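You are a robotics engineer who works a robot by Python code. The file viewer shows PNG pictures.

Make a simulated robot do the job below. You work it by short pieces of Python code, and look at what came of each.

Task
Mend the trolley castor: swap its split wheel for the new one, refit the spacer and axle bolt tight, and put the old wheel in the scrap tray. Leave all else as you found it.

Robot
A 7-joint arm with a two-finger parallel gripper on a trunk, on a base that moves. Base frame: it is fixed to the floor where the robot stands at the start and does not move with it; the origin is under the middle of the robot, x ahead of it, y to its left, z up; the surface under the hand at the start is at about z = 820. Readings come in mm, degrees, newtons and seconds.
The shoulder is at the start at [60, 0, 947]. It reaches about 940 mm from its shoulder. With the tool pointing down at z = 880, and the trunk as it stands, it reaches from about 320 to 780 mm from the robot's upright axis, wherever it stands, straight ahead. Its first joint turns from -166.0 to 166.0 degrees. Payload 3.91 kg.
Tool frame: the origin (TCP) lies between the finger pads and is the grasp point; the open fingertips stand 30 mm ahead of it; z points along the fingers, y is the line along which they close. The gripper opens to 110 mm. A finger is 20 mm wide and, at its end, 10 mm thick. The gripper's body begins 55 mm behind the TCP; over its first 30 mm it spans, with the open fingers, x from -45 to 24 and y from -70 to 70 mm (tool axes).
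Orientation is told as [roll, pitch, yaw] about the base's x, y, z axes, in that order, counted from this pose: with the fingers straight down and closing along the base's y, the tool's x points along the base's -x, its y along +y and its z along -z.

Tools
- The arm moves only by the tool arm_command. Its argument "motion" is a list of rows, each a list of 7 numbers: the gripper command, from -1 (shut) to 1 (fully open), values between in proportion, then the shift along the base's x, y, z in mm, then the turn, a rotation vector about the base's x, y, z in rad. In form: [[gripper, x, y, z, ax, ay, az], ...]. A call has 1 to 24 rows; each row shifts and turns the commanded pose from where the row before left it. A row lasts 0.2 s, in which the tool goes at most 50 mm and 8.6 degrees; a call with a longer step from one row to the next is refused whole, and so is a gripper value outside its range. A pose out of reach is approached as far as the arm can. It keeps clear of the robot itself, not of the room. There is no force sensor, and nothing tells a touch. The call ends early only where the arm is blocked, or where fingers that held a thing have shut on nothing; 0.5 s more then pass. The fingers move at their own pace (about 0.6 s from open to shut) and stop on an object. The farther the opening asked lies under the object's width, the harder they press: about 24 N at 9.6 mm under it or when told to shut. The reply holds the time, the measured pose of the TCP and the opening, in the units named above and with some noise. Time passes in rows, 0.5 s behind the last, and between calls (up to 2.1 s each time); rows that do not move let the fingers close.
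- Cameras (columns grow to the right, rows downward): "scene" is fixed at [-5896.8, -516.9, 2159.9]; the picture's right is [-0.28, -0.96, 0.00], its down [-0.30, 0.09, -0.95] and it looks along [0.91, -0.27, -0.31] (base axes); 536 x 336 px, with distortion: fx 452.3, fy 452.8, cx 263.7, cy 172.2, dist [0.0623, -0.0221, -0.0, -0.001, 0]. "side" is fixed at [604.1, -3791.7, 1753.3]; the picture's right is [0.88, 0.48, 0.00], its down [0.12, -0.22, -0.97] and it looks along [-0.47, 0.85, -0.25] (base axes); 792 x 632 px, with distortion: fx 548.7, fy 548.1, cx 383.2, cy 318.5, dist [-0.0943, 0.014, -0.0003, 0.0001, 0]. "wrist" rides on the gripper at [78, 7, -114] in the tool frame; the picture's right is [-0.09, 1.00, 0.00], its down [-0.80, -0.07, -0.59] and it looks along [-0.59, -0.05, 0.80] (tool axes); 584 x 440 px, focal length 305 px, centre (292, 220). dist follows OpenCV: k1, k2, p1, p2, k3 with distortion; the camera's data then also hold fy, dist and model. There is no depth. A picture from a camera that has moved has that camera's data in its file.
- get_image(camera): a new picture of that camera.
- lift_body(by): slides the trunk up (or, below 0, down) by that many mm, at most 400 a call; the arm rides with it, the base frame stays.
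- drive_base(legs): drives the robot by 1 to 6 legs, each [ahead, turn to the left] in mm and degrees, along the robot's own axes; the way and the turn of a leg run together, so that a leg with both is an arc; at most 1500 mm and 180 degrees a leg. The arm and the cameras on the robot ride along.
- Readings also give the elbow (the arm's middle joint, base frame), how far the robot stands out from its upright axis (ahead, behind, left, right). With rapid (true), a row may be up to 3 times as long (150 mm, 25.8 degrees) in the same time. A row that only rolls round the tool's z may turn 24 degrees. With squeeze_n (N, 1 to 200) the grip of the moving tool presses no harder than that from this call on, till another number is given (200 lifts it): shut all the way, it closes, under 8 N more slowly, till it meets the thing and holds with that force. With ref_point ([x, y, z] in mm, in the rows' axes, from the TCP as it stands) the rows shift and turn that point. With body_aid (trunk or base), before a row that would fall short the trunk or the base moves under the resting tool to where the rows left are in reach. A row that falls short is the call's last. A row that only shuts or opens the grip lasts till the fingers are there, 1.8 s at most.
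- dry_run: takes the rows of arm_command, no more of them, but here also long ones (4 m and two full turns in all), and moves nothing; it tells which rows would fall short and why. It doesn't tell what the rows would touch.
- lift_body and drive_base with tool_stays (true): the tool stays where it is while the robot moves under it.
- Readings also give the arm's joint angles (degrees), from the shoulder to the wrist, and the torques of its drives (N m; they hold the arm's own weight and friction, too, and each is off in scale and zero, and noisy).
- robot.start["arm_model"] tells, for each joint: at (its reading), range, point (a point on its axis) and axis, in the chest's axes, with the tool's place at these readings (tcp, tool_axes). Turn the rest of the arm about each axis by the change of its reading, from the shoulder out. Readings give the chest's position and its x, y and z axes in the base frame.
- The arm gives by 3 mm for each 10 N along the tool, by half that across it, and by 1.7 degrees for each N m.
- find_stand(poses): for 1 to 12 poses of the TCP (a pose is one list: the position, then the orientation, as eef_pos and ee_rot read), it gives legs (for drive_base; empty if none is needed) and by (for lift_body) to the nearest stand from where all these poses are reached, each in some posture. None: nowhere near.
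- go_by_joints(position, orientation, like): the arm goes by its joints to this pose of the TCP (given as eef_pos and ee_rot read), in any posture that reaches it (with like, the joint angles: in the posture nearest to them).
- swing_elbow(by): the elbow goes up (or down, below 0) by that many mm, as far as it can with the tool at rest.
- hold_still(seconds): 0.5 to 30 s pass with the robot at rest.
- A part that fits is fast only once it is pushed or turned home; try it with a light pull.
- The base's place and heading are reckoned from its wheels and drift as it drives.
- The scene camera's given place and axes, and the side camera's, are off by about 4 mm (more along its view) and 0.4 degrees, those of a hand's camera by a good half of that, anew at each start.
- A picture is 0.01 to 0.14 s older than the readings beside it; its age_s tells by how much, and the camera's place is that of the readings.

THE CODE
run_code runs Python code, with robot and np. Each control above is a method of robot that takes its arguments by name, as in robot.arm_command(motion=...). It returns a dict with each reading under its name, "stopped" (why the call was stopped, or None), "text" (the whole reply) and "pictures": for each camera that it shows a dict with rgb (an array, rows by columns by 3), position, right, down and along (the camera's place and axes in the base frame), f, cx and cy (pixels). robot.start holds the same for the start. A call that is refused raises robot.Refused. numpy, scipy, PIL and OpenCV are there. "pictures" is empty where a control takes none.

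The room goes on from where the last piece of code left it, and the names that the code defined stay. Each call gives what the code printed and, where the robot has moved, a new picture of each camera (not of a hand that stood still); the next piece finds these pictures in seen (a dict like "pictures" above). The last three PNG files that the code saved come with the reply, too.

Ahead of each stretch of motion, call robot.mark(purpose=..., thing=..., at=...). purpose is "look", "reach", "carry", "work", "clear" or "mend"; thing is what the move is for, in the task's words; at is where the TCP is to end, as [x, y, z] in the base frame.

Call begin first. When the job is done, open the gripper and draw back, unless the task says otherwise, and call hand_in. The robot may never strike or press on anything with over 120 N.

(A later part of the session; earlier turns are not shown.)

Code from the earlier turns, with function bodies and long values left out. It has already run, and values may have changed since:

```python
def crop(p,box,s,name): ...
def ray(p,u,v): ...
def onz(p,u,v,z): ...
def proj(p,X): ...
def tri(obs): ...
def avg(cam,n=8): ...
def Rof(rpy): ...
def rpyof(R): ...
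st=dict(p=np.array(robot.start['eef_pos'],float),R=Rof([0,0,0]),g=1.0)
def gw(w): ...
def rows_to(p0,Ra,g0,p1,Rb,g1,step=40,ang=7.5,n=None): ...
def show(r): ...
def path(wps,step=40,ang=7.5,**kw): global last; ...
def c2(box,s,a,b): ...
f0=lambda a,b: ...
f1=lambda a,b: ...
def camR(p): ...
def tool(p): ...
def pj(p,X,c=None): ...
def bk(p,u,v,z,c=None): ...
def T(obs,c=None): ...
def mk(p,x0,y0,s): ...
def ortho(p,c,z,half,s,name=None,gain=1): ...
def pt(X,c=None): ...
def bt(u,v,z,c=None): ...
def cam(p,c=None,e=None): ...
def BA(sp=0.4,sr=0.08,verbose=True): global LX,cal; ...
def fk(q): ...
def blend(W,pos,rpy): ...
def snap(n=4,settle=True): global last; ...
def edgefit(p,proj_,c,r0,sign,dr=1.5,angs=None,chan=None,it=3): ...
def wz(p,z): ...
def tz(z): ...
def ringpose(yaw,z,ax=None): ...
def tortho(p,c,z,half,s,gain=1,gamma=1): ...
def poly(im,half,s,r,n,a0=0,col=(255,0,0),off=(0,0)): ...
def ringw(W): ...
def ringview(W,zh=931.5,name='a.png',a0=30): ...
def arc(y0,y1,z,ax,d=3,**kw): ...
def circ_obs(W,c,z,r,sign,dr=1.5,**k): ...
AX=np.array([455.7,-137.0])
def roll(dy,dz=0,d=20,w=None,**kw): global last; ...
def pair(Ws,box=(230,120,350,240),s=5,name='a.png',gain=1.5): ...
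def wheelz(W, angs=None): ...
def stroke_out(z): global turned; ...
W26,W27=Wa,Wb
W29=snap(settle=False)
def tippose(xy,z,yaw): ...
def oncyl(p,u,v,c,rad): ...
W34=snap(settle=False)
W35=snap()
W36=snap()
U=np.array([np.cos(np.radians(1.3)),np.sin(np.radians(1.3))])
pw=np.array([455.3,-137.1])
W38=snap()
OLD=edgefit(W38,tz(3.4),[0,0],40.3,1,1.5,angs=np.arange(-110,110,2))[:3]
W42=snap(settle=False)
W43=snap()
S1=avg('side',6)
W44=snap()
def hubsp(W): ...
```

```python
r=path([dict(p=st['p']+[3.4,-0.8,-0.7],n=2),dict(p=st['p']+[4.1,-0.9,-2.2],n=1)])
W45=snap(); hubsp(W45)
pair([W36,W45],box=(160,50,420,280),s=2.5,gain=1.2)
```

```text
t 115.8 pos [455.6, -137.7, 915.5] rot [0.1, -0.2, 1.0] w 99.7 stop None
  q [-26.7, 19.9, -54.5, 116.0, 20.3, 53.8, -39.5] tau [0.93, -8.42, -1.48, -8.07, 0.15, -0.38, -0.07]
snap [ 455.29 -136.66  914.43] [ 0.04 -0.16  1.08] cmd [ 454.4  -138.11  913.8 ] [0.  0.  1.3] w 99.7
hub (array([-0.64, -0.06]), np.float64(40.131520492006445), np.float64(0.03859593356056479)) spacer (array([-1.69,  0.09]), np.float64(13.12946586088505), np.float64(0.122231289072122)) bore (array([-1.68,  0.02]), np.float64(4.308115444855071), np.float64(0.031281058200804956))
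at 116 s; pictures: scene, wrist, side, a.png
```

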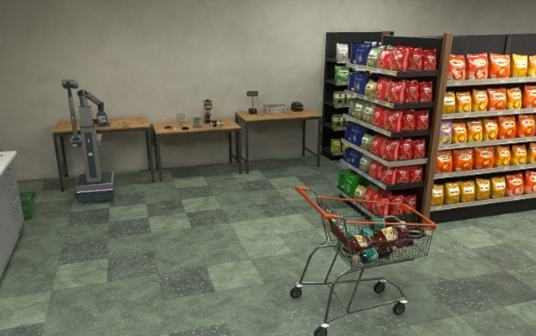

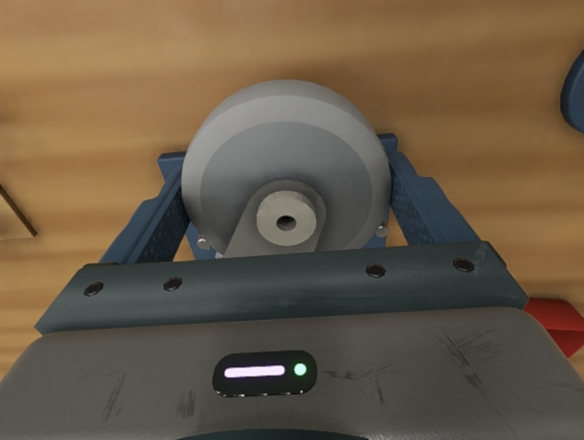

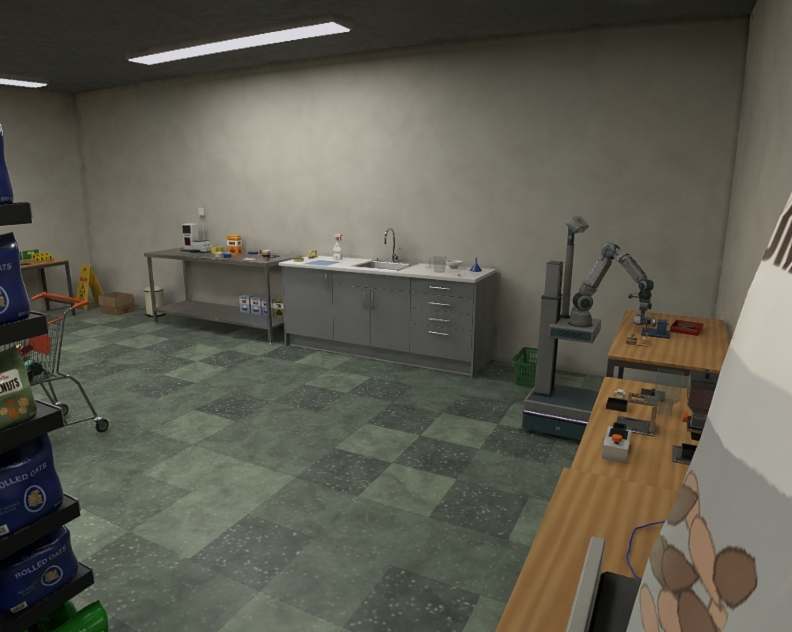

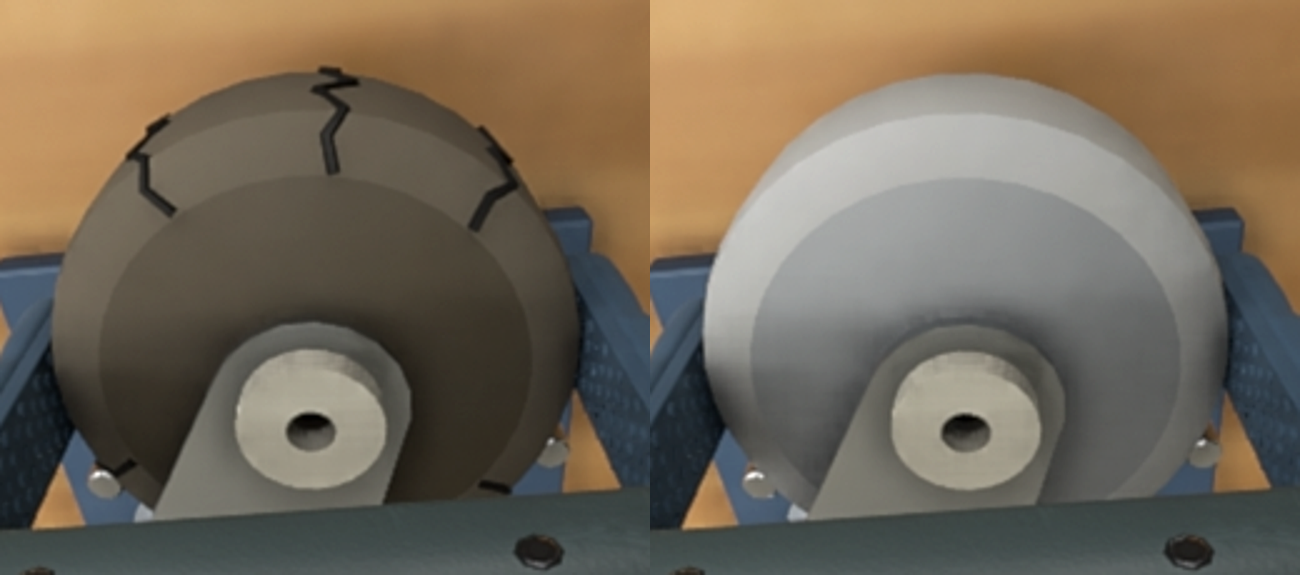

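```python
r=path([dict(p=st['p']+[0.5,0.2,0.2],n=1),dict(w=110,n=1)])
robot.mark(purpose='reach',thing='axle bolt',at=[499.1,-416,910])
r=path([dict(p=[455,-137.8,962],step=20)])
W46=snap(settle=False)
for W in (W35,W46): print('hub',edgefit(W,wz(W,910.3),AX,40,1,1.5,angs=np.arange(50,300,2))[:3],'sp',edgefit(W,wz(W,923.5),AX,13,-1,1)[:3])
pair([W35,W46],box=(160,50,420,280),s=2.5,gain=1.2)
```

```text
t 117.0 pos [456.7, -136.6, 912.7] rot [0.0, -0.2, 1.0] w 110.0 stop None
  q [-26.6, 20.2, -54.3, 115.9, 20.4, 53.7, -39.5] tau [0.46, -9.89, -2.07, -7.93, -0.01, 0.01, -0.02]
t 118.1 pos [456.0, -136.9, 960.8] rot [0.0, -0.2, 1.0] w 110.0 stop None
  q [-29.7, 15.4, -56.6, 112.0, 15.0, 60.1, -34.7] tau [0.13, -8.84, -1.34, -8.83, -0.2, 0.17, 0.0]
snap [ 455.98 -136.51  960.46] [ 0.   -0.18  1.07] cmd [ 455.  -137.8  962. ] [0.  0.  1.3] w 110.0
hub (array([ 455.5 , -137.01]), np.float64(40.08385596153936), np.float64(0.07162270986108865)) sp (array([ 455.67, -136.91]), np.float64(13.101317014543941), np.float64(0.04990203082143285))
hub (array([ 455.58, -136.62]), np.float64(40.05407720278348), np.float64(0.037834872024880895)) sp (array([ 456.04, -136.5 ]), np.float64(13.096488087884035), np.float64(0.0495985666193306))
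at 118 s; pictures: scene, wrist, side, a.png
```

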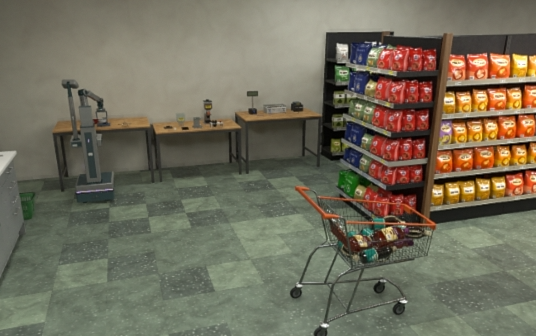

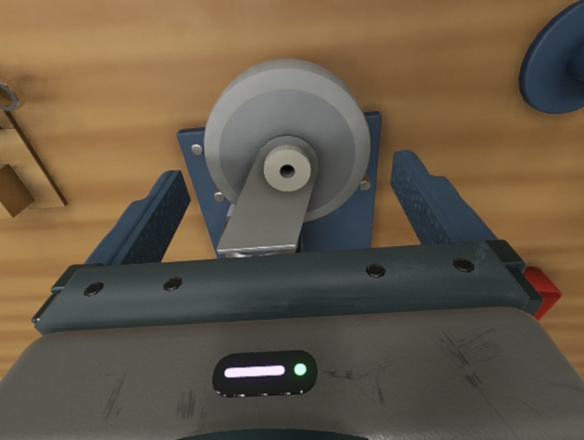

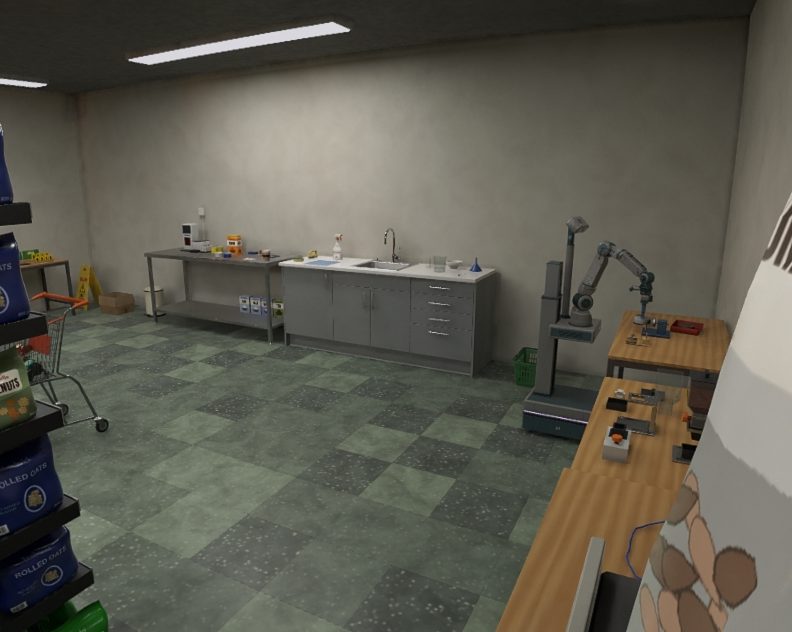

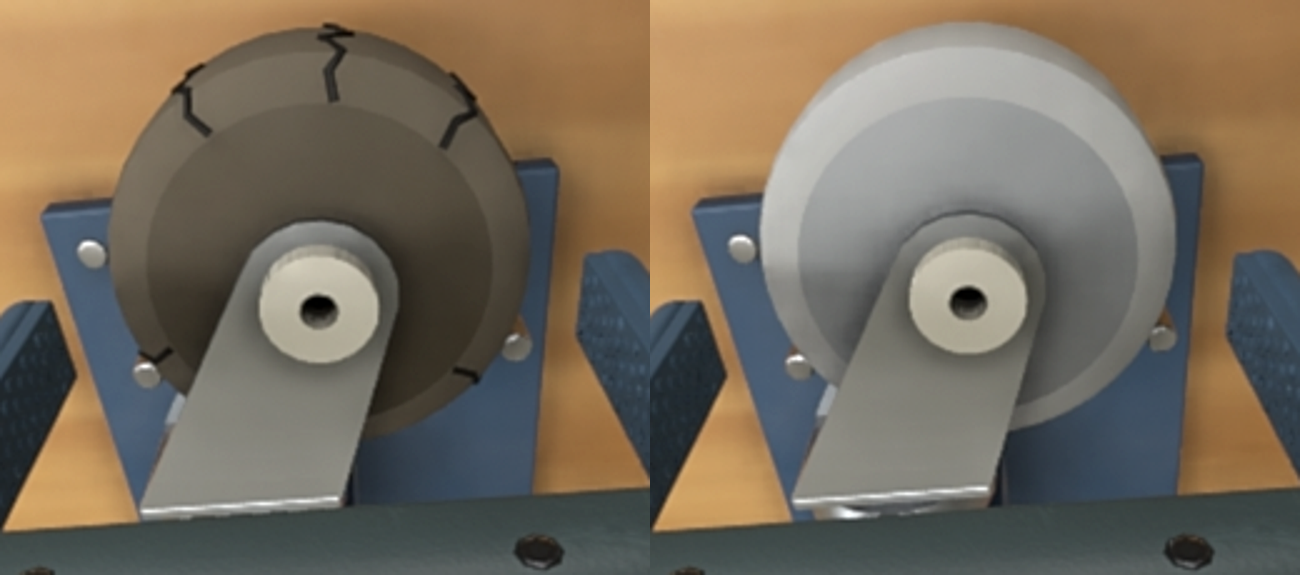

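```python
r=path([dict(p=[460,-175,978],rpy=[0,0,8],w=95),dict(p=[490,-365,965],rpy=[0,0,48],w=40),dict(p=[499,-411,938],rpy=[0,0,60.4],w=28),dict(p=[499.3,-416,924],step=15)])
W47=snap()
pair([W34,W47],box=(250,130,330,220),s=8,gain=1.2)
```

```text
t 120.8 pos [499.6, -414.5, 922.8] rot [0.0, 0.0, 60.3] w 28.2 stop None
  q [22.9, 42.5, -35.6, 73.4, 24.5, 71.5, -119.1] tau [0.45, -17.64, -2.78, -8.91, 0.01, -0.08, 0.05]
snap [ 498.8  -414.3   922.36] [-0.03  0.07 60.18] cmd [ 499.3 -416.   924. ] [ 0.   0.  60.4] w 28.2
at 121 s; pictures: scene, wrist, side, a.png
```

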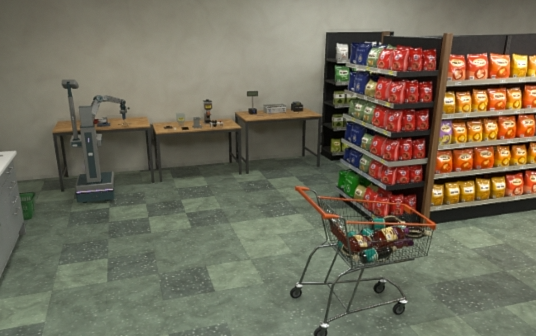

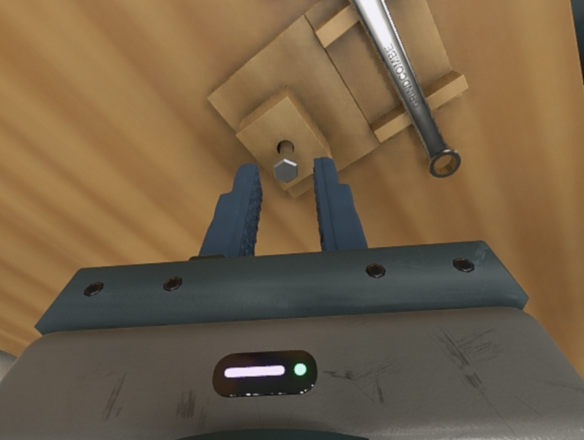

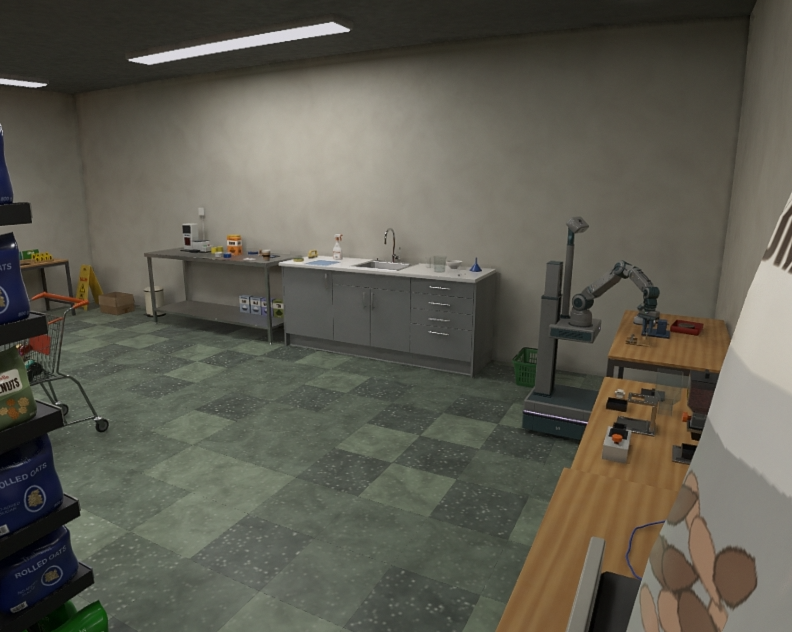

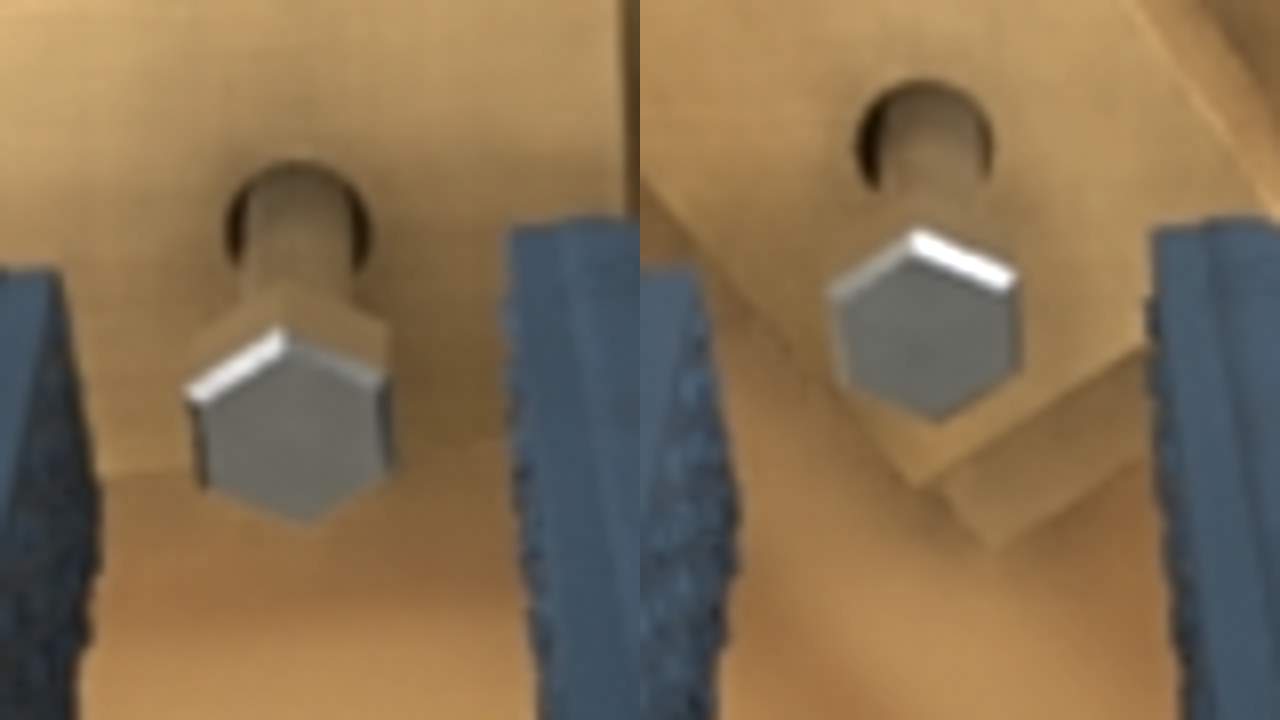

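```python
h=bk(W47,250+287/8,130+335/8,886.7); print(h,bk(W34,250+293/8,130+436/8,886.7),T([(W47,250+287/8,130+335/8),(W34,250+293/8,130+436/8)]))
dd=h[:2]-W47['tl'][0][:2]; print(dd)
pg=st['p'][:2]+np.clip(dd,-2,2)*0.7
r=path([dict(p=[*pg,910.0],w=22,step=7),dict(w=0,n=1)])
W48=snap(settle=False)
if 12.5<last['grip_width']<14.3:
    robot.mark(purpose='carry',thing='axle bolt to the spacer and new wheel',at=[455.7,-137,1014])
    r=path([dict(p=[*pg,950],step=14),dict(p=[494,-375,1005],rpy=[0,0,72]),dict(p=[468,-215,1040],rpy=[0,0,106]),dict(p=[457,-145,1032],rpy=[0,0,120.4]),dict(p=[*AX,1022],step=8)])
W49=snap()
pair([W29,W48,W49],box=(260,105,320,205),s=7,gain=1.0)
```

```text
[ 499.16 -415.16  886.7 ] [ 500.27 -416.03  886.7 ] [ 498.65 -415.98  889.07]
[ 0.36 -0.86]
t 122.6 pos [499.8, -416.9, 908.8] rot [-0.1, 0.0, 60.1] w 13.6 stop None
  q [22.3, 43.8, -36.7, 74.3, 26.2, 70.2, -120.1] tau [0.4, -17.66, -2.84, -9.2, -0.12, 0.04, -0.05]
snap [ 499.63 -416.16  908.24] [-0.03 -0.03 60.15] cmd [ 499.55 -416.6   910.  ] [ 0.   0.  60.4] w 13.6
t 125.8 pos [457.2, -137.1, 1021.4] rot [-0.2, -0.1, 120.2] w 13.6 stop None
  q [-3.6, 7.0, -24.7, 105.2, 3.3, 68.4, -142.5] tau [0.37, -9.14, 0.1, -10.12, 0.06, 0.1, -0.02]
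snap [ 456.21 -135.96 1021.48] [ -0.16  -0.1  120.27] cmd [ 455.7 -137.  1022. ] [  0.    0.  120.4] w 13.6
at 126 s; pictures: scene, wrist, side, a.png
```

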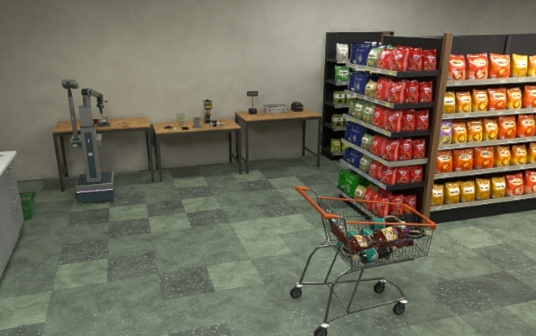

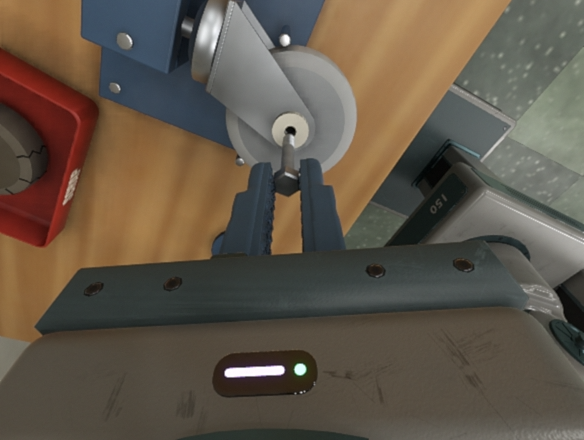

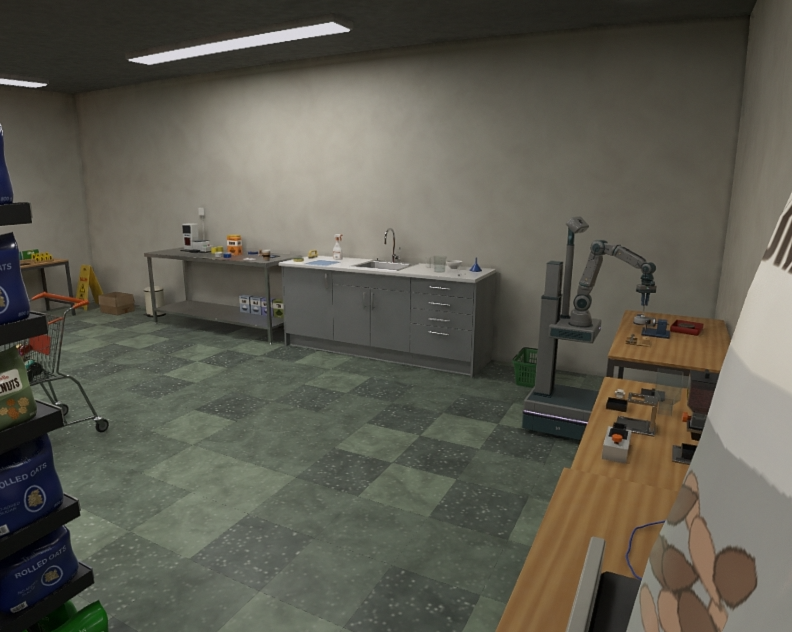

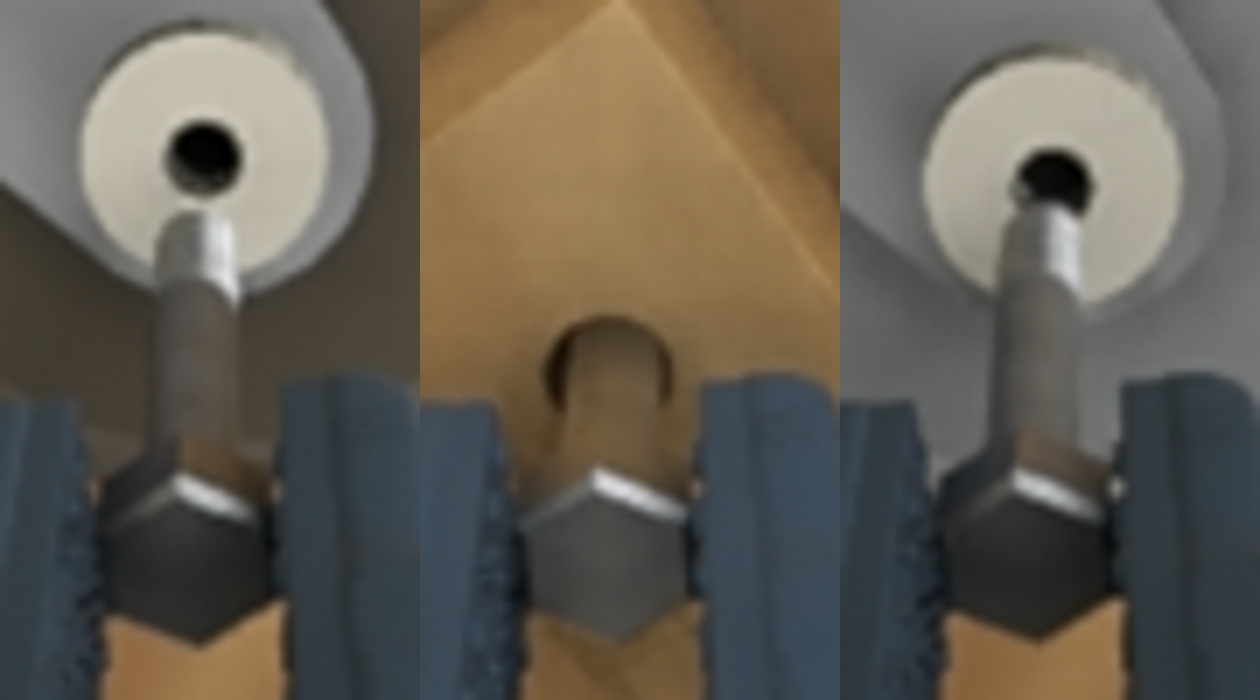

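```python
tf=bt(288.7,134.1,85); TIP=np.array([tf[0]-3.9,tf[1],85]); print(TIP,'head',bt(260+(1026-840)/7,105+566/7,22.7))
def tiperr(W):
    s=edgefit(W,wz(W,923.5),AX,13.1,-1,1.5,angs=np.r_[np.arange(150,360,3),np.arange(0,90,3)]); t=W['tl'][0]+W['tl'][1]@TIP
    print('spacer',s[:3],'tip',t,'err',s[0]-t[:2]); return s[0]-t[:2]
e=tiperr(W49)
pc=st['p'][:2]+e*0.8
r=path([dict(p=[*pc,1012],step=4)])
W50=snap(); e=tiperr(W50)
pair([W49,W50],box=(265,110,315,170),s=12,gain=1.0)
```

```text
[-0.55  0.71 85.  ] head [-0.94 -0.29 22.7 ]
spacer (array([ 455.06, -136.43]), np.float64(13.187792339829812), np.float64(0.07385438580418935)) tip [ 455.44 -135.59  936.48] err [-0.38 -0.84]
t 127.2 pos [456.8, -136.9, 1011.9] rot [-0.3, -0.1, 120.2] w 13.6 stop None
  q [-3.3, 7.3, -24.7, 106.5, 3.5, 66.9, -142.8] tau [0.92, -8.56, 0.38, -9.6, 0.05, -0.03, -0.1]
snap [ 455.85 -137.48 1010.64] [ -0.14  -0.11 120.3 ] cmd [ 455.39 -137.67 1012.  ] [  0.    0.  120.4] w 13.6
spacer (array([ 455.78, -137.28]), np.float64(13.117925126611974), np.float64(0.040860437283188666)) tip [ 455.06 -137.11  925.64] err [ 0.72 -0.16]
at 128 s; pictures: scene, wrist, side, a.png
```

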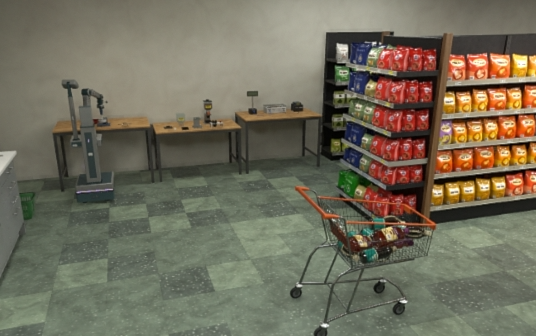

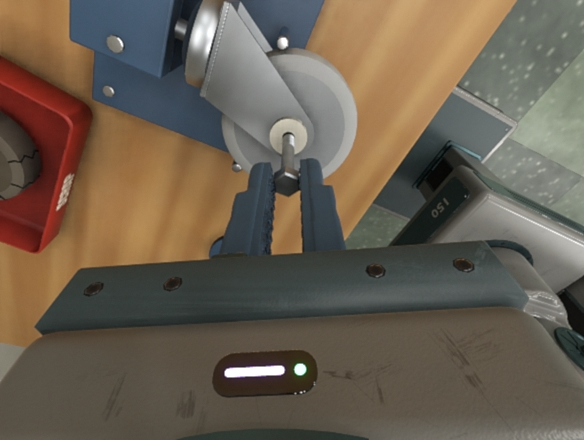

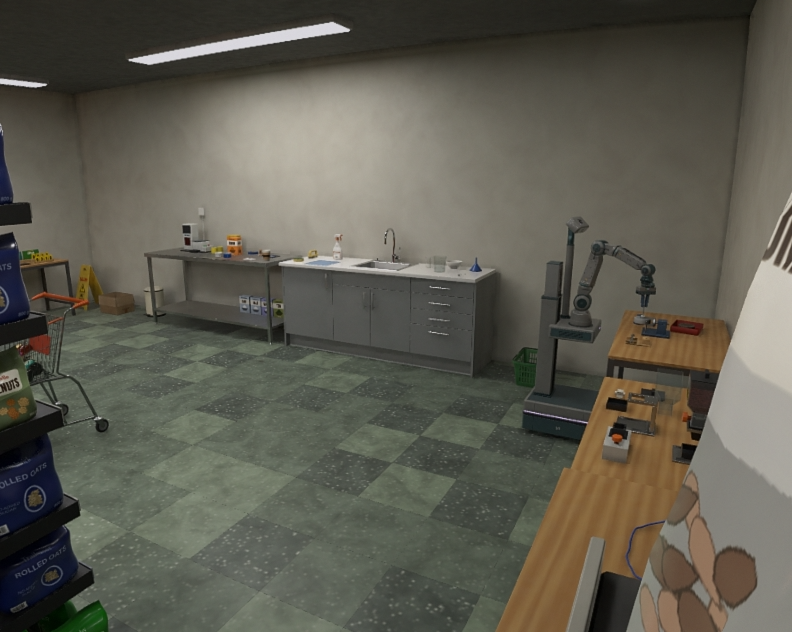

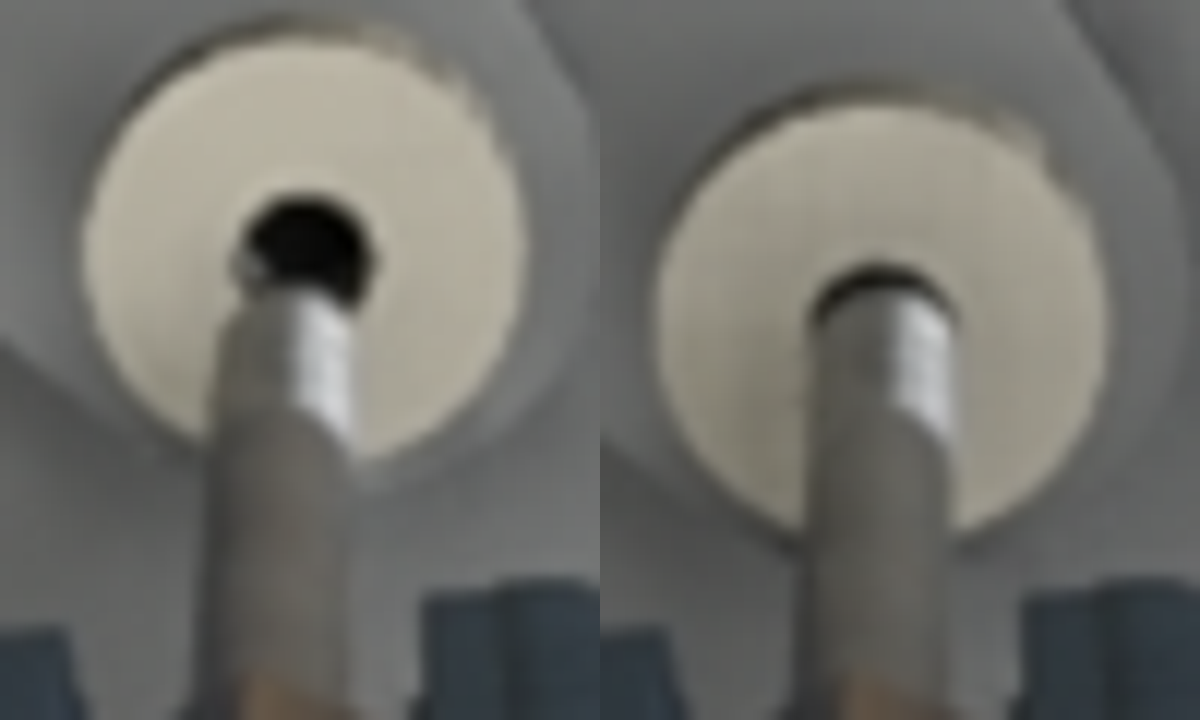

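```python
robot.mark(purpose='work',thing='axle bolt through spacer, fork and new wheel',at=[455.8,-137.5,959])
pc=pc+[0.45,-0.1]
r=path([dict(p=[*pc,1011],n=1),dict(p=[*pc,1005.5],step=1.5)])
W51=snap(settle=False); e=tiperr(W51)
pair([W50,W51],box=(265,110,315,170),s=12,gain=1.0)
```

```text
t 129.0 pos [457.4, -138.6, 1003.7] rot [-0.2, -0.1, 120.2] w 13.6 stop None
  q [-3.2, 7.8, -24.6, 107.2, 3.8, 65.8, -143.1] tau [0.5, -9.66, -0.05, -9.69, -0.01, -0.05, -0.04]
snap [ 456.37 -138.3  1003.67] [ -0.12  -0.1  120.34] cmd [ 455.84 -137.77 1005.5 ] [  0.    0.  120.4] w 13.6
spacer (array([ 455.94, -138.18]), np.float64(13.130274617096115), np.float64(0.07258711809338347)) tip [ 455.57 -137.97  918.67] err [ 0.37 -0.22]
at 129 s; pictures: scene, wrist, side, a.png
```

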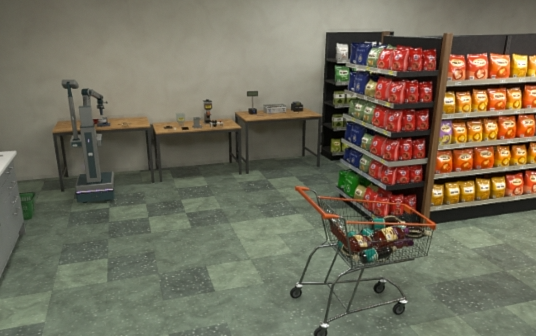

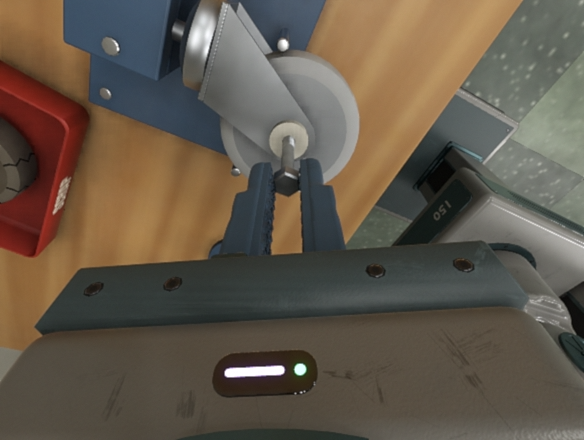

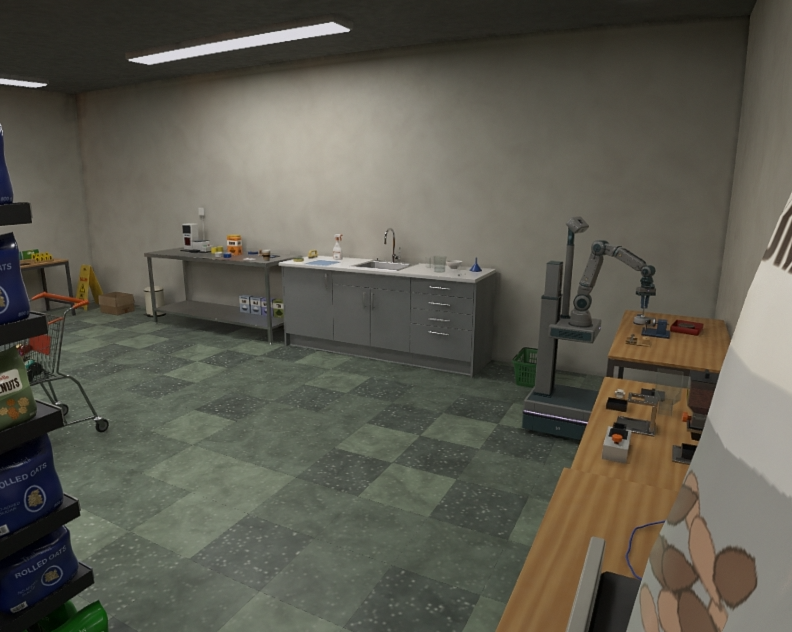

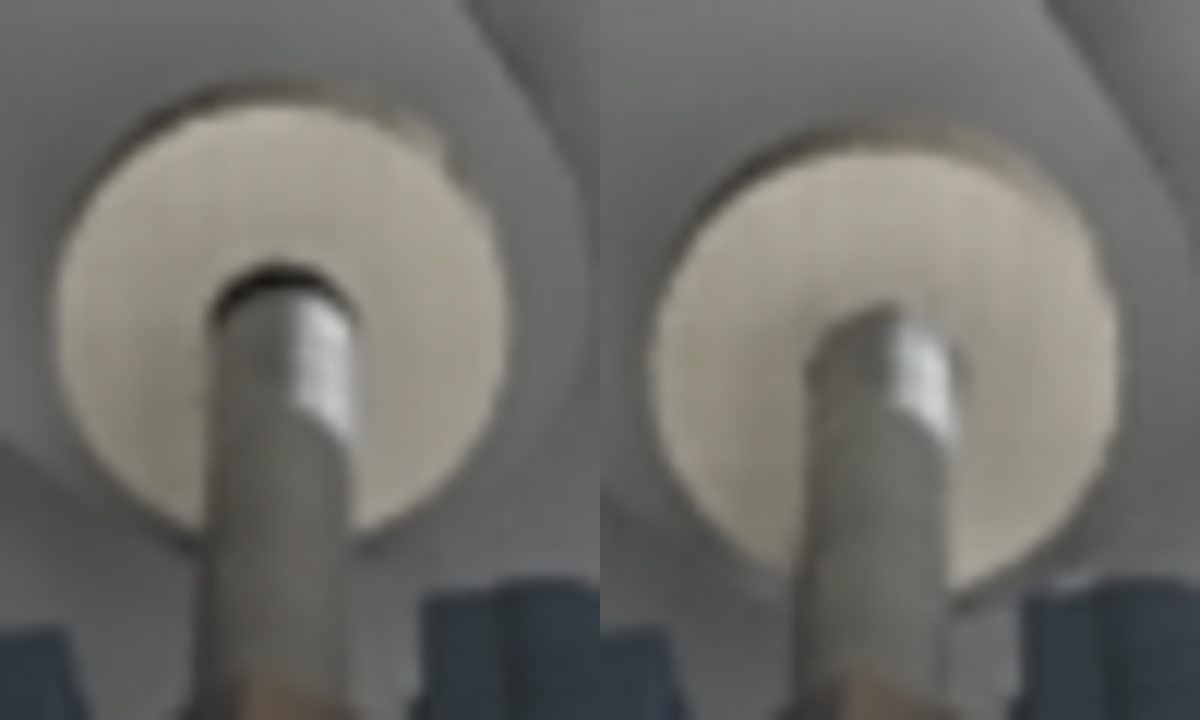

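```python
for z,stp in [(1000,2),(992,2.7),(964,7)]:
    if z==964: pc=np.array([455.7,-137.4])
    r=path([dict(p=[*pc,z],step=stp)])
    if last['stopped'] or last['eef_pos'][2]>z+1.8 or last['joint torques'][3]>-7.3: print('resist'); break
W52=snap(settle=False)
pair([W27,W52],gain=1.2)
```

```text
t 130.1 pos [456.7, -137.1, 999.1] rot [-0.3, -0.1, 120.2] w 13.6 stop None
  q [-3.1, 8.1, -24.5, 107.7, 3.9, 65.0, -143.2] tau [0.26, -9.27, -0.09, -9.84, -0.04, -0.05, 0.0]
t 131.0 pos [456.4, -136.4, 989.4] rot [-0.2, -0.2, 120.2] w 13.6 stop None
  q [-3.0, 8.5, -24.5, 108.6, 4.1, 63.8, -143.4] tau [0.68, -9.38, 0.19, -9.98, -0.03, -0.05, -0.01]
t 132.4 pos [456.9, -136.2, 963.1] rot [-0.1, -0.2, 120.2] w 13.6 stop None
  q [-2.5, 10.3, -24.1, 111.4, 5.0, 59.5, -144.1] tau [0.39, -9.82, 0.21, -10.59, 0.26, -0.35, 0.01]
snap [ 456.41 -136.27  963.1 ] [  0.01  -0.18 120.33] cmd [ 455.7 -137.4  964. ] [  0.    0.  120.4] w 13.6
at 132 s; pictures: scene, wrist, side, a.png
```

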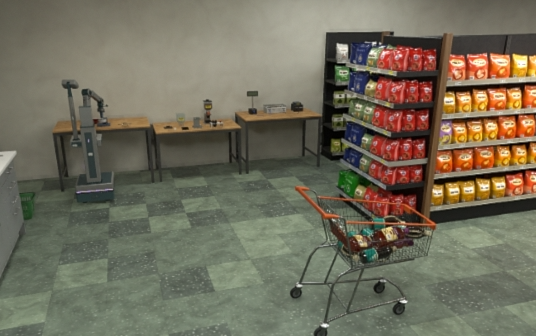

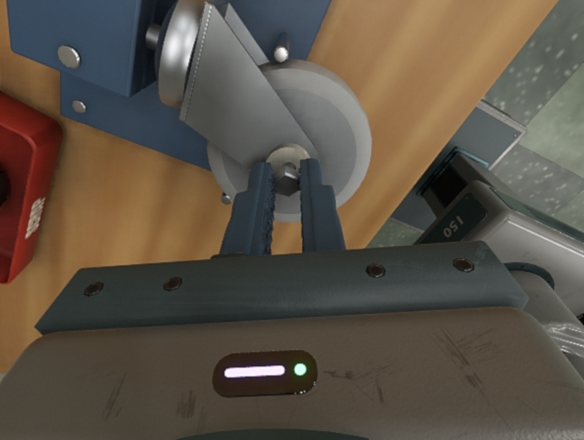

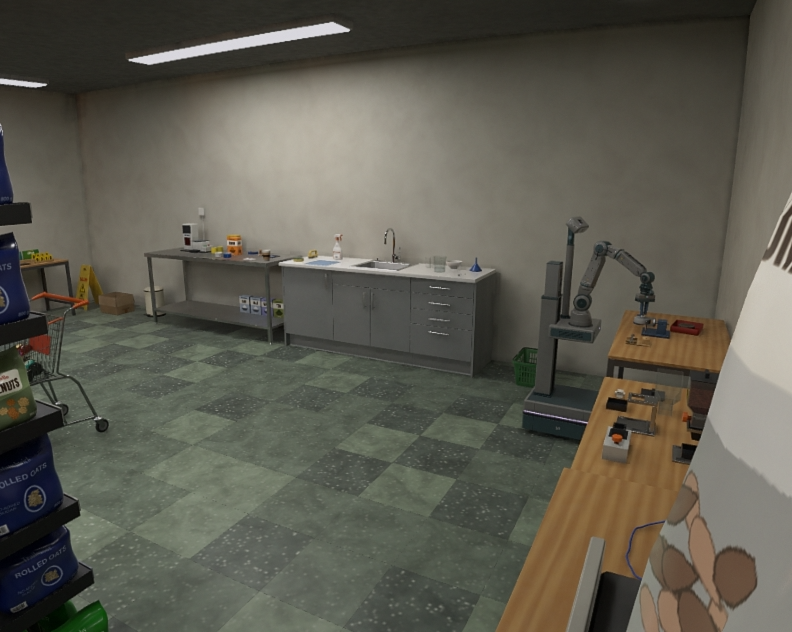

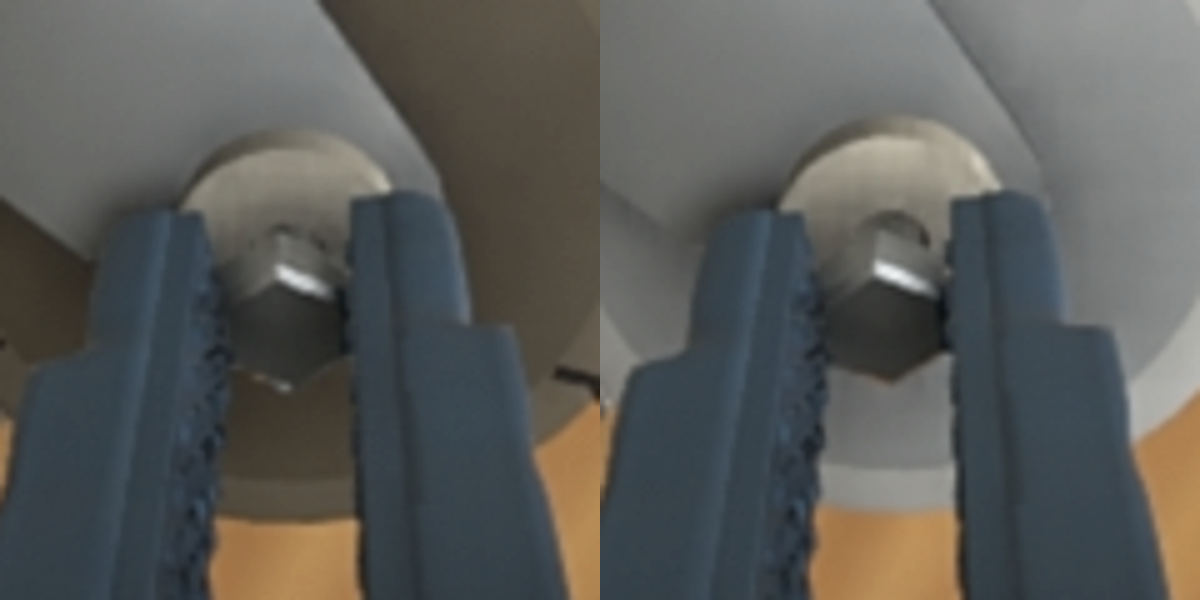

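```python
AXc=np.array([455.5,-137.3])
r=path([dict(p=[*AXc,958],step=2)])
W53=snap(settle=False)
robot.mark(purpose='work',thing='screw the axle bolt in',at=[455.5,-137.3,956.5])
if last['eef_pos'][2]<961.8:
    r=path([dict(p=[*AXc,957.0],rpy=[0,0,112.4],n=1)])
    r=roll(-292,d=19.5)
W54=snap(settle=False)
pair([W53,W54],gain=1.4)
```

```text
t 133.4 pos [454.3, -135.5, 958.3] rot [-0.2, -0.1, 120.2] w 13.6 stop None
  q [-2.3, 10.5, -24.0, 111.9, 5.1, 58.6, -144.3] tau [-0.32, -7.87, 0.91, -8.53, 0.5, -0.56, 0.07]
snap [ 454.83 -136.08  958.49] [ -0.13  -0.04 120.24] cmd [ 455.5 -137.3  958. ] [  0.    0.  120.4] w 13.6
t 134.0 pos [454.4, -135.4, 958.2] rot [0.1, -0.1, 112.1] w 13.6 stop None
  q [-3.0, 10.6, -24.8, 111.9, 5.3, 58.7, -136.2] tau [-0.4, -7.17, 0.71, -7.89, 0.39, -0.66, 0.04]
t 137.5 pos [455.4, -136.2, 957.0] rot [0.0, 0.0, -179.6] w 13.6 stop None
  q [-43.6, 31.2, -81.8, 112.2, 33.8, 67.0, 128.1] tau [-0.22, -7.39, -2.4, -7.91, 0.74, -0.22, 0.03]
snap [ 455.15 -136.77  957.93] [  -0.03    0.02 -179.59] cmd [ 455.5 -137.3  957. ] [   0.     0.  -179.6] w 13.6
at 137 s; pictures: scene, wrist, side, a.png
```

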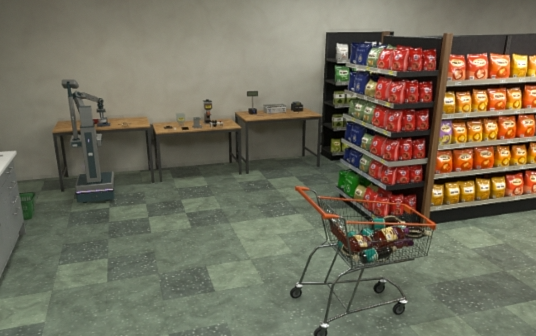

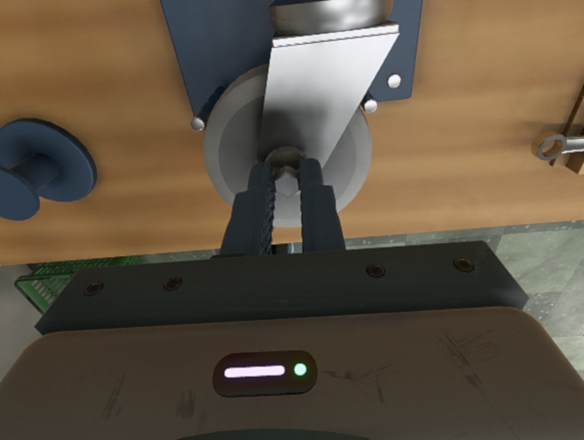

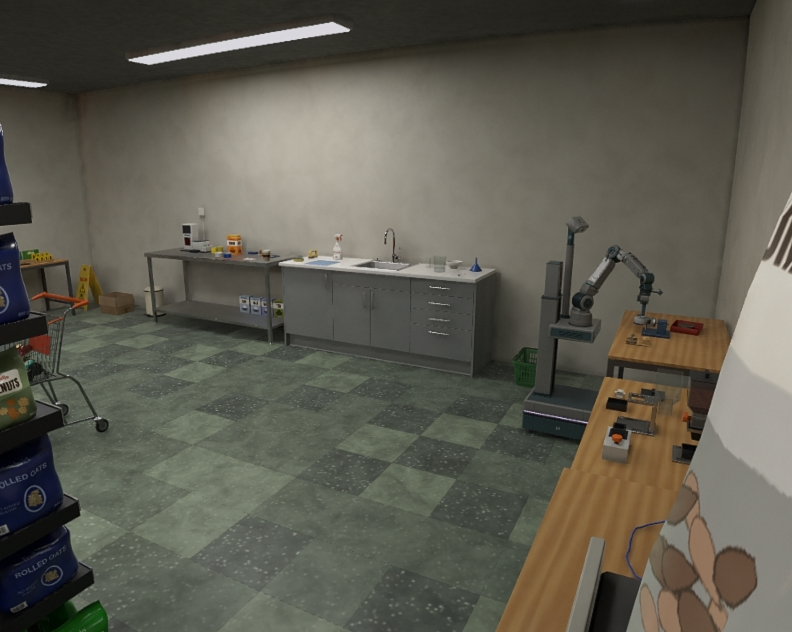

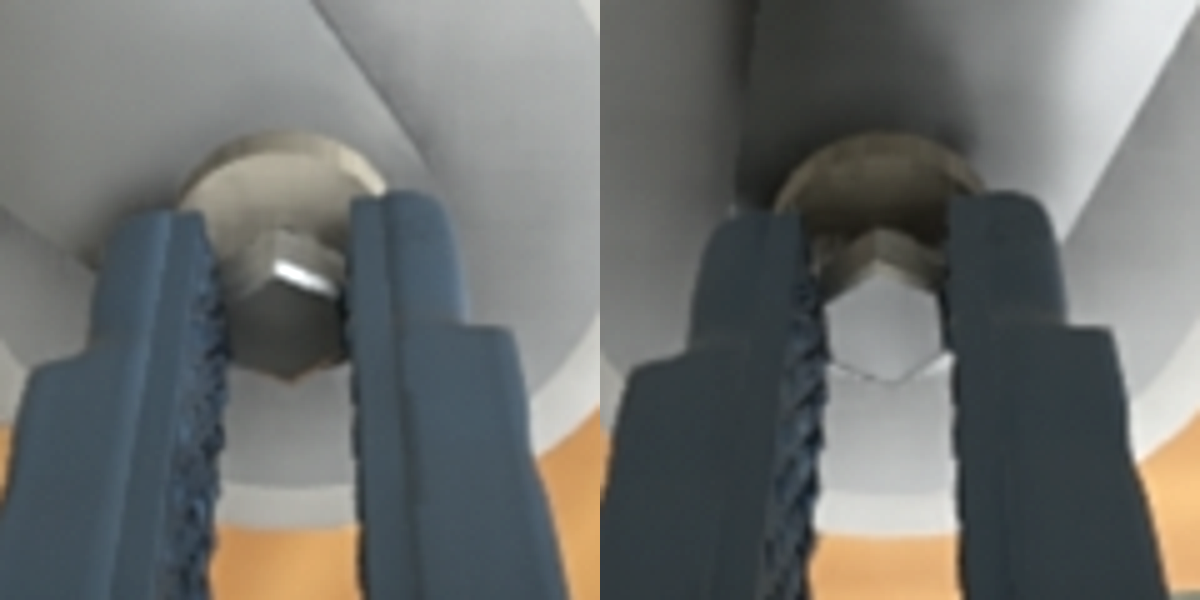

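```python
r=path([dict(p=[*AXc,961.3],n=2)])
W55=snap(settle=False)
pair([W54,W55],gain=1.4)
```

```text
t 138.2 pos [455.5, -136.2, 957.0] rot [0.0, -0.2, -179.8] w 13.6 stop None
  q [-43.8, 31.2, -82.0, 112.1, 33.6, 67.2, 128.4] tau [-0.99, -10.15, -4.6, -12.76, 0.88, 0.1, 0.05]
snap [ 454.9  -136.83  957.39] [  -0.01   -0.24 -179.72] cmd [ 455.5 -137.3  961.3] [   0.     0.  -179.6] w 13.6
at 138 s; pictures: scene, wrist, side, a.png
```

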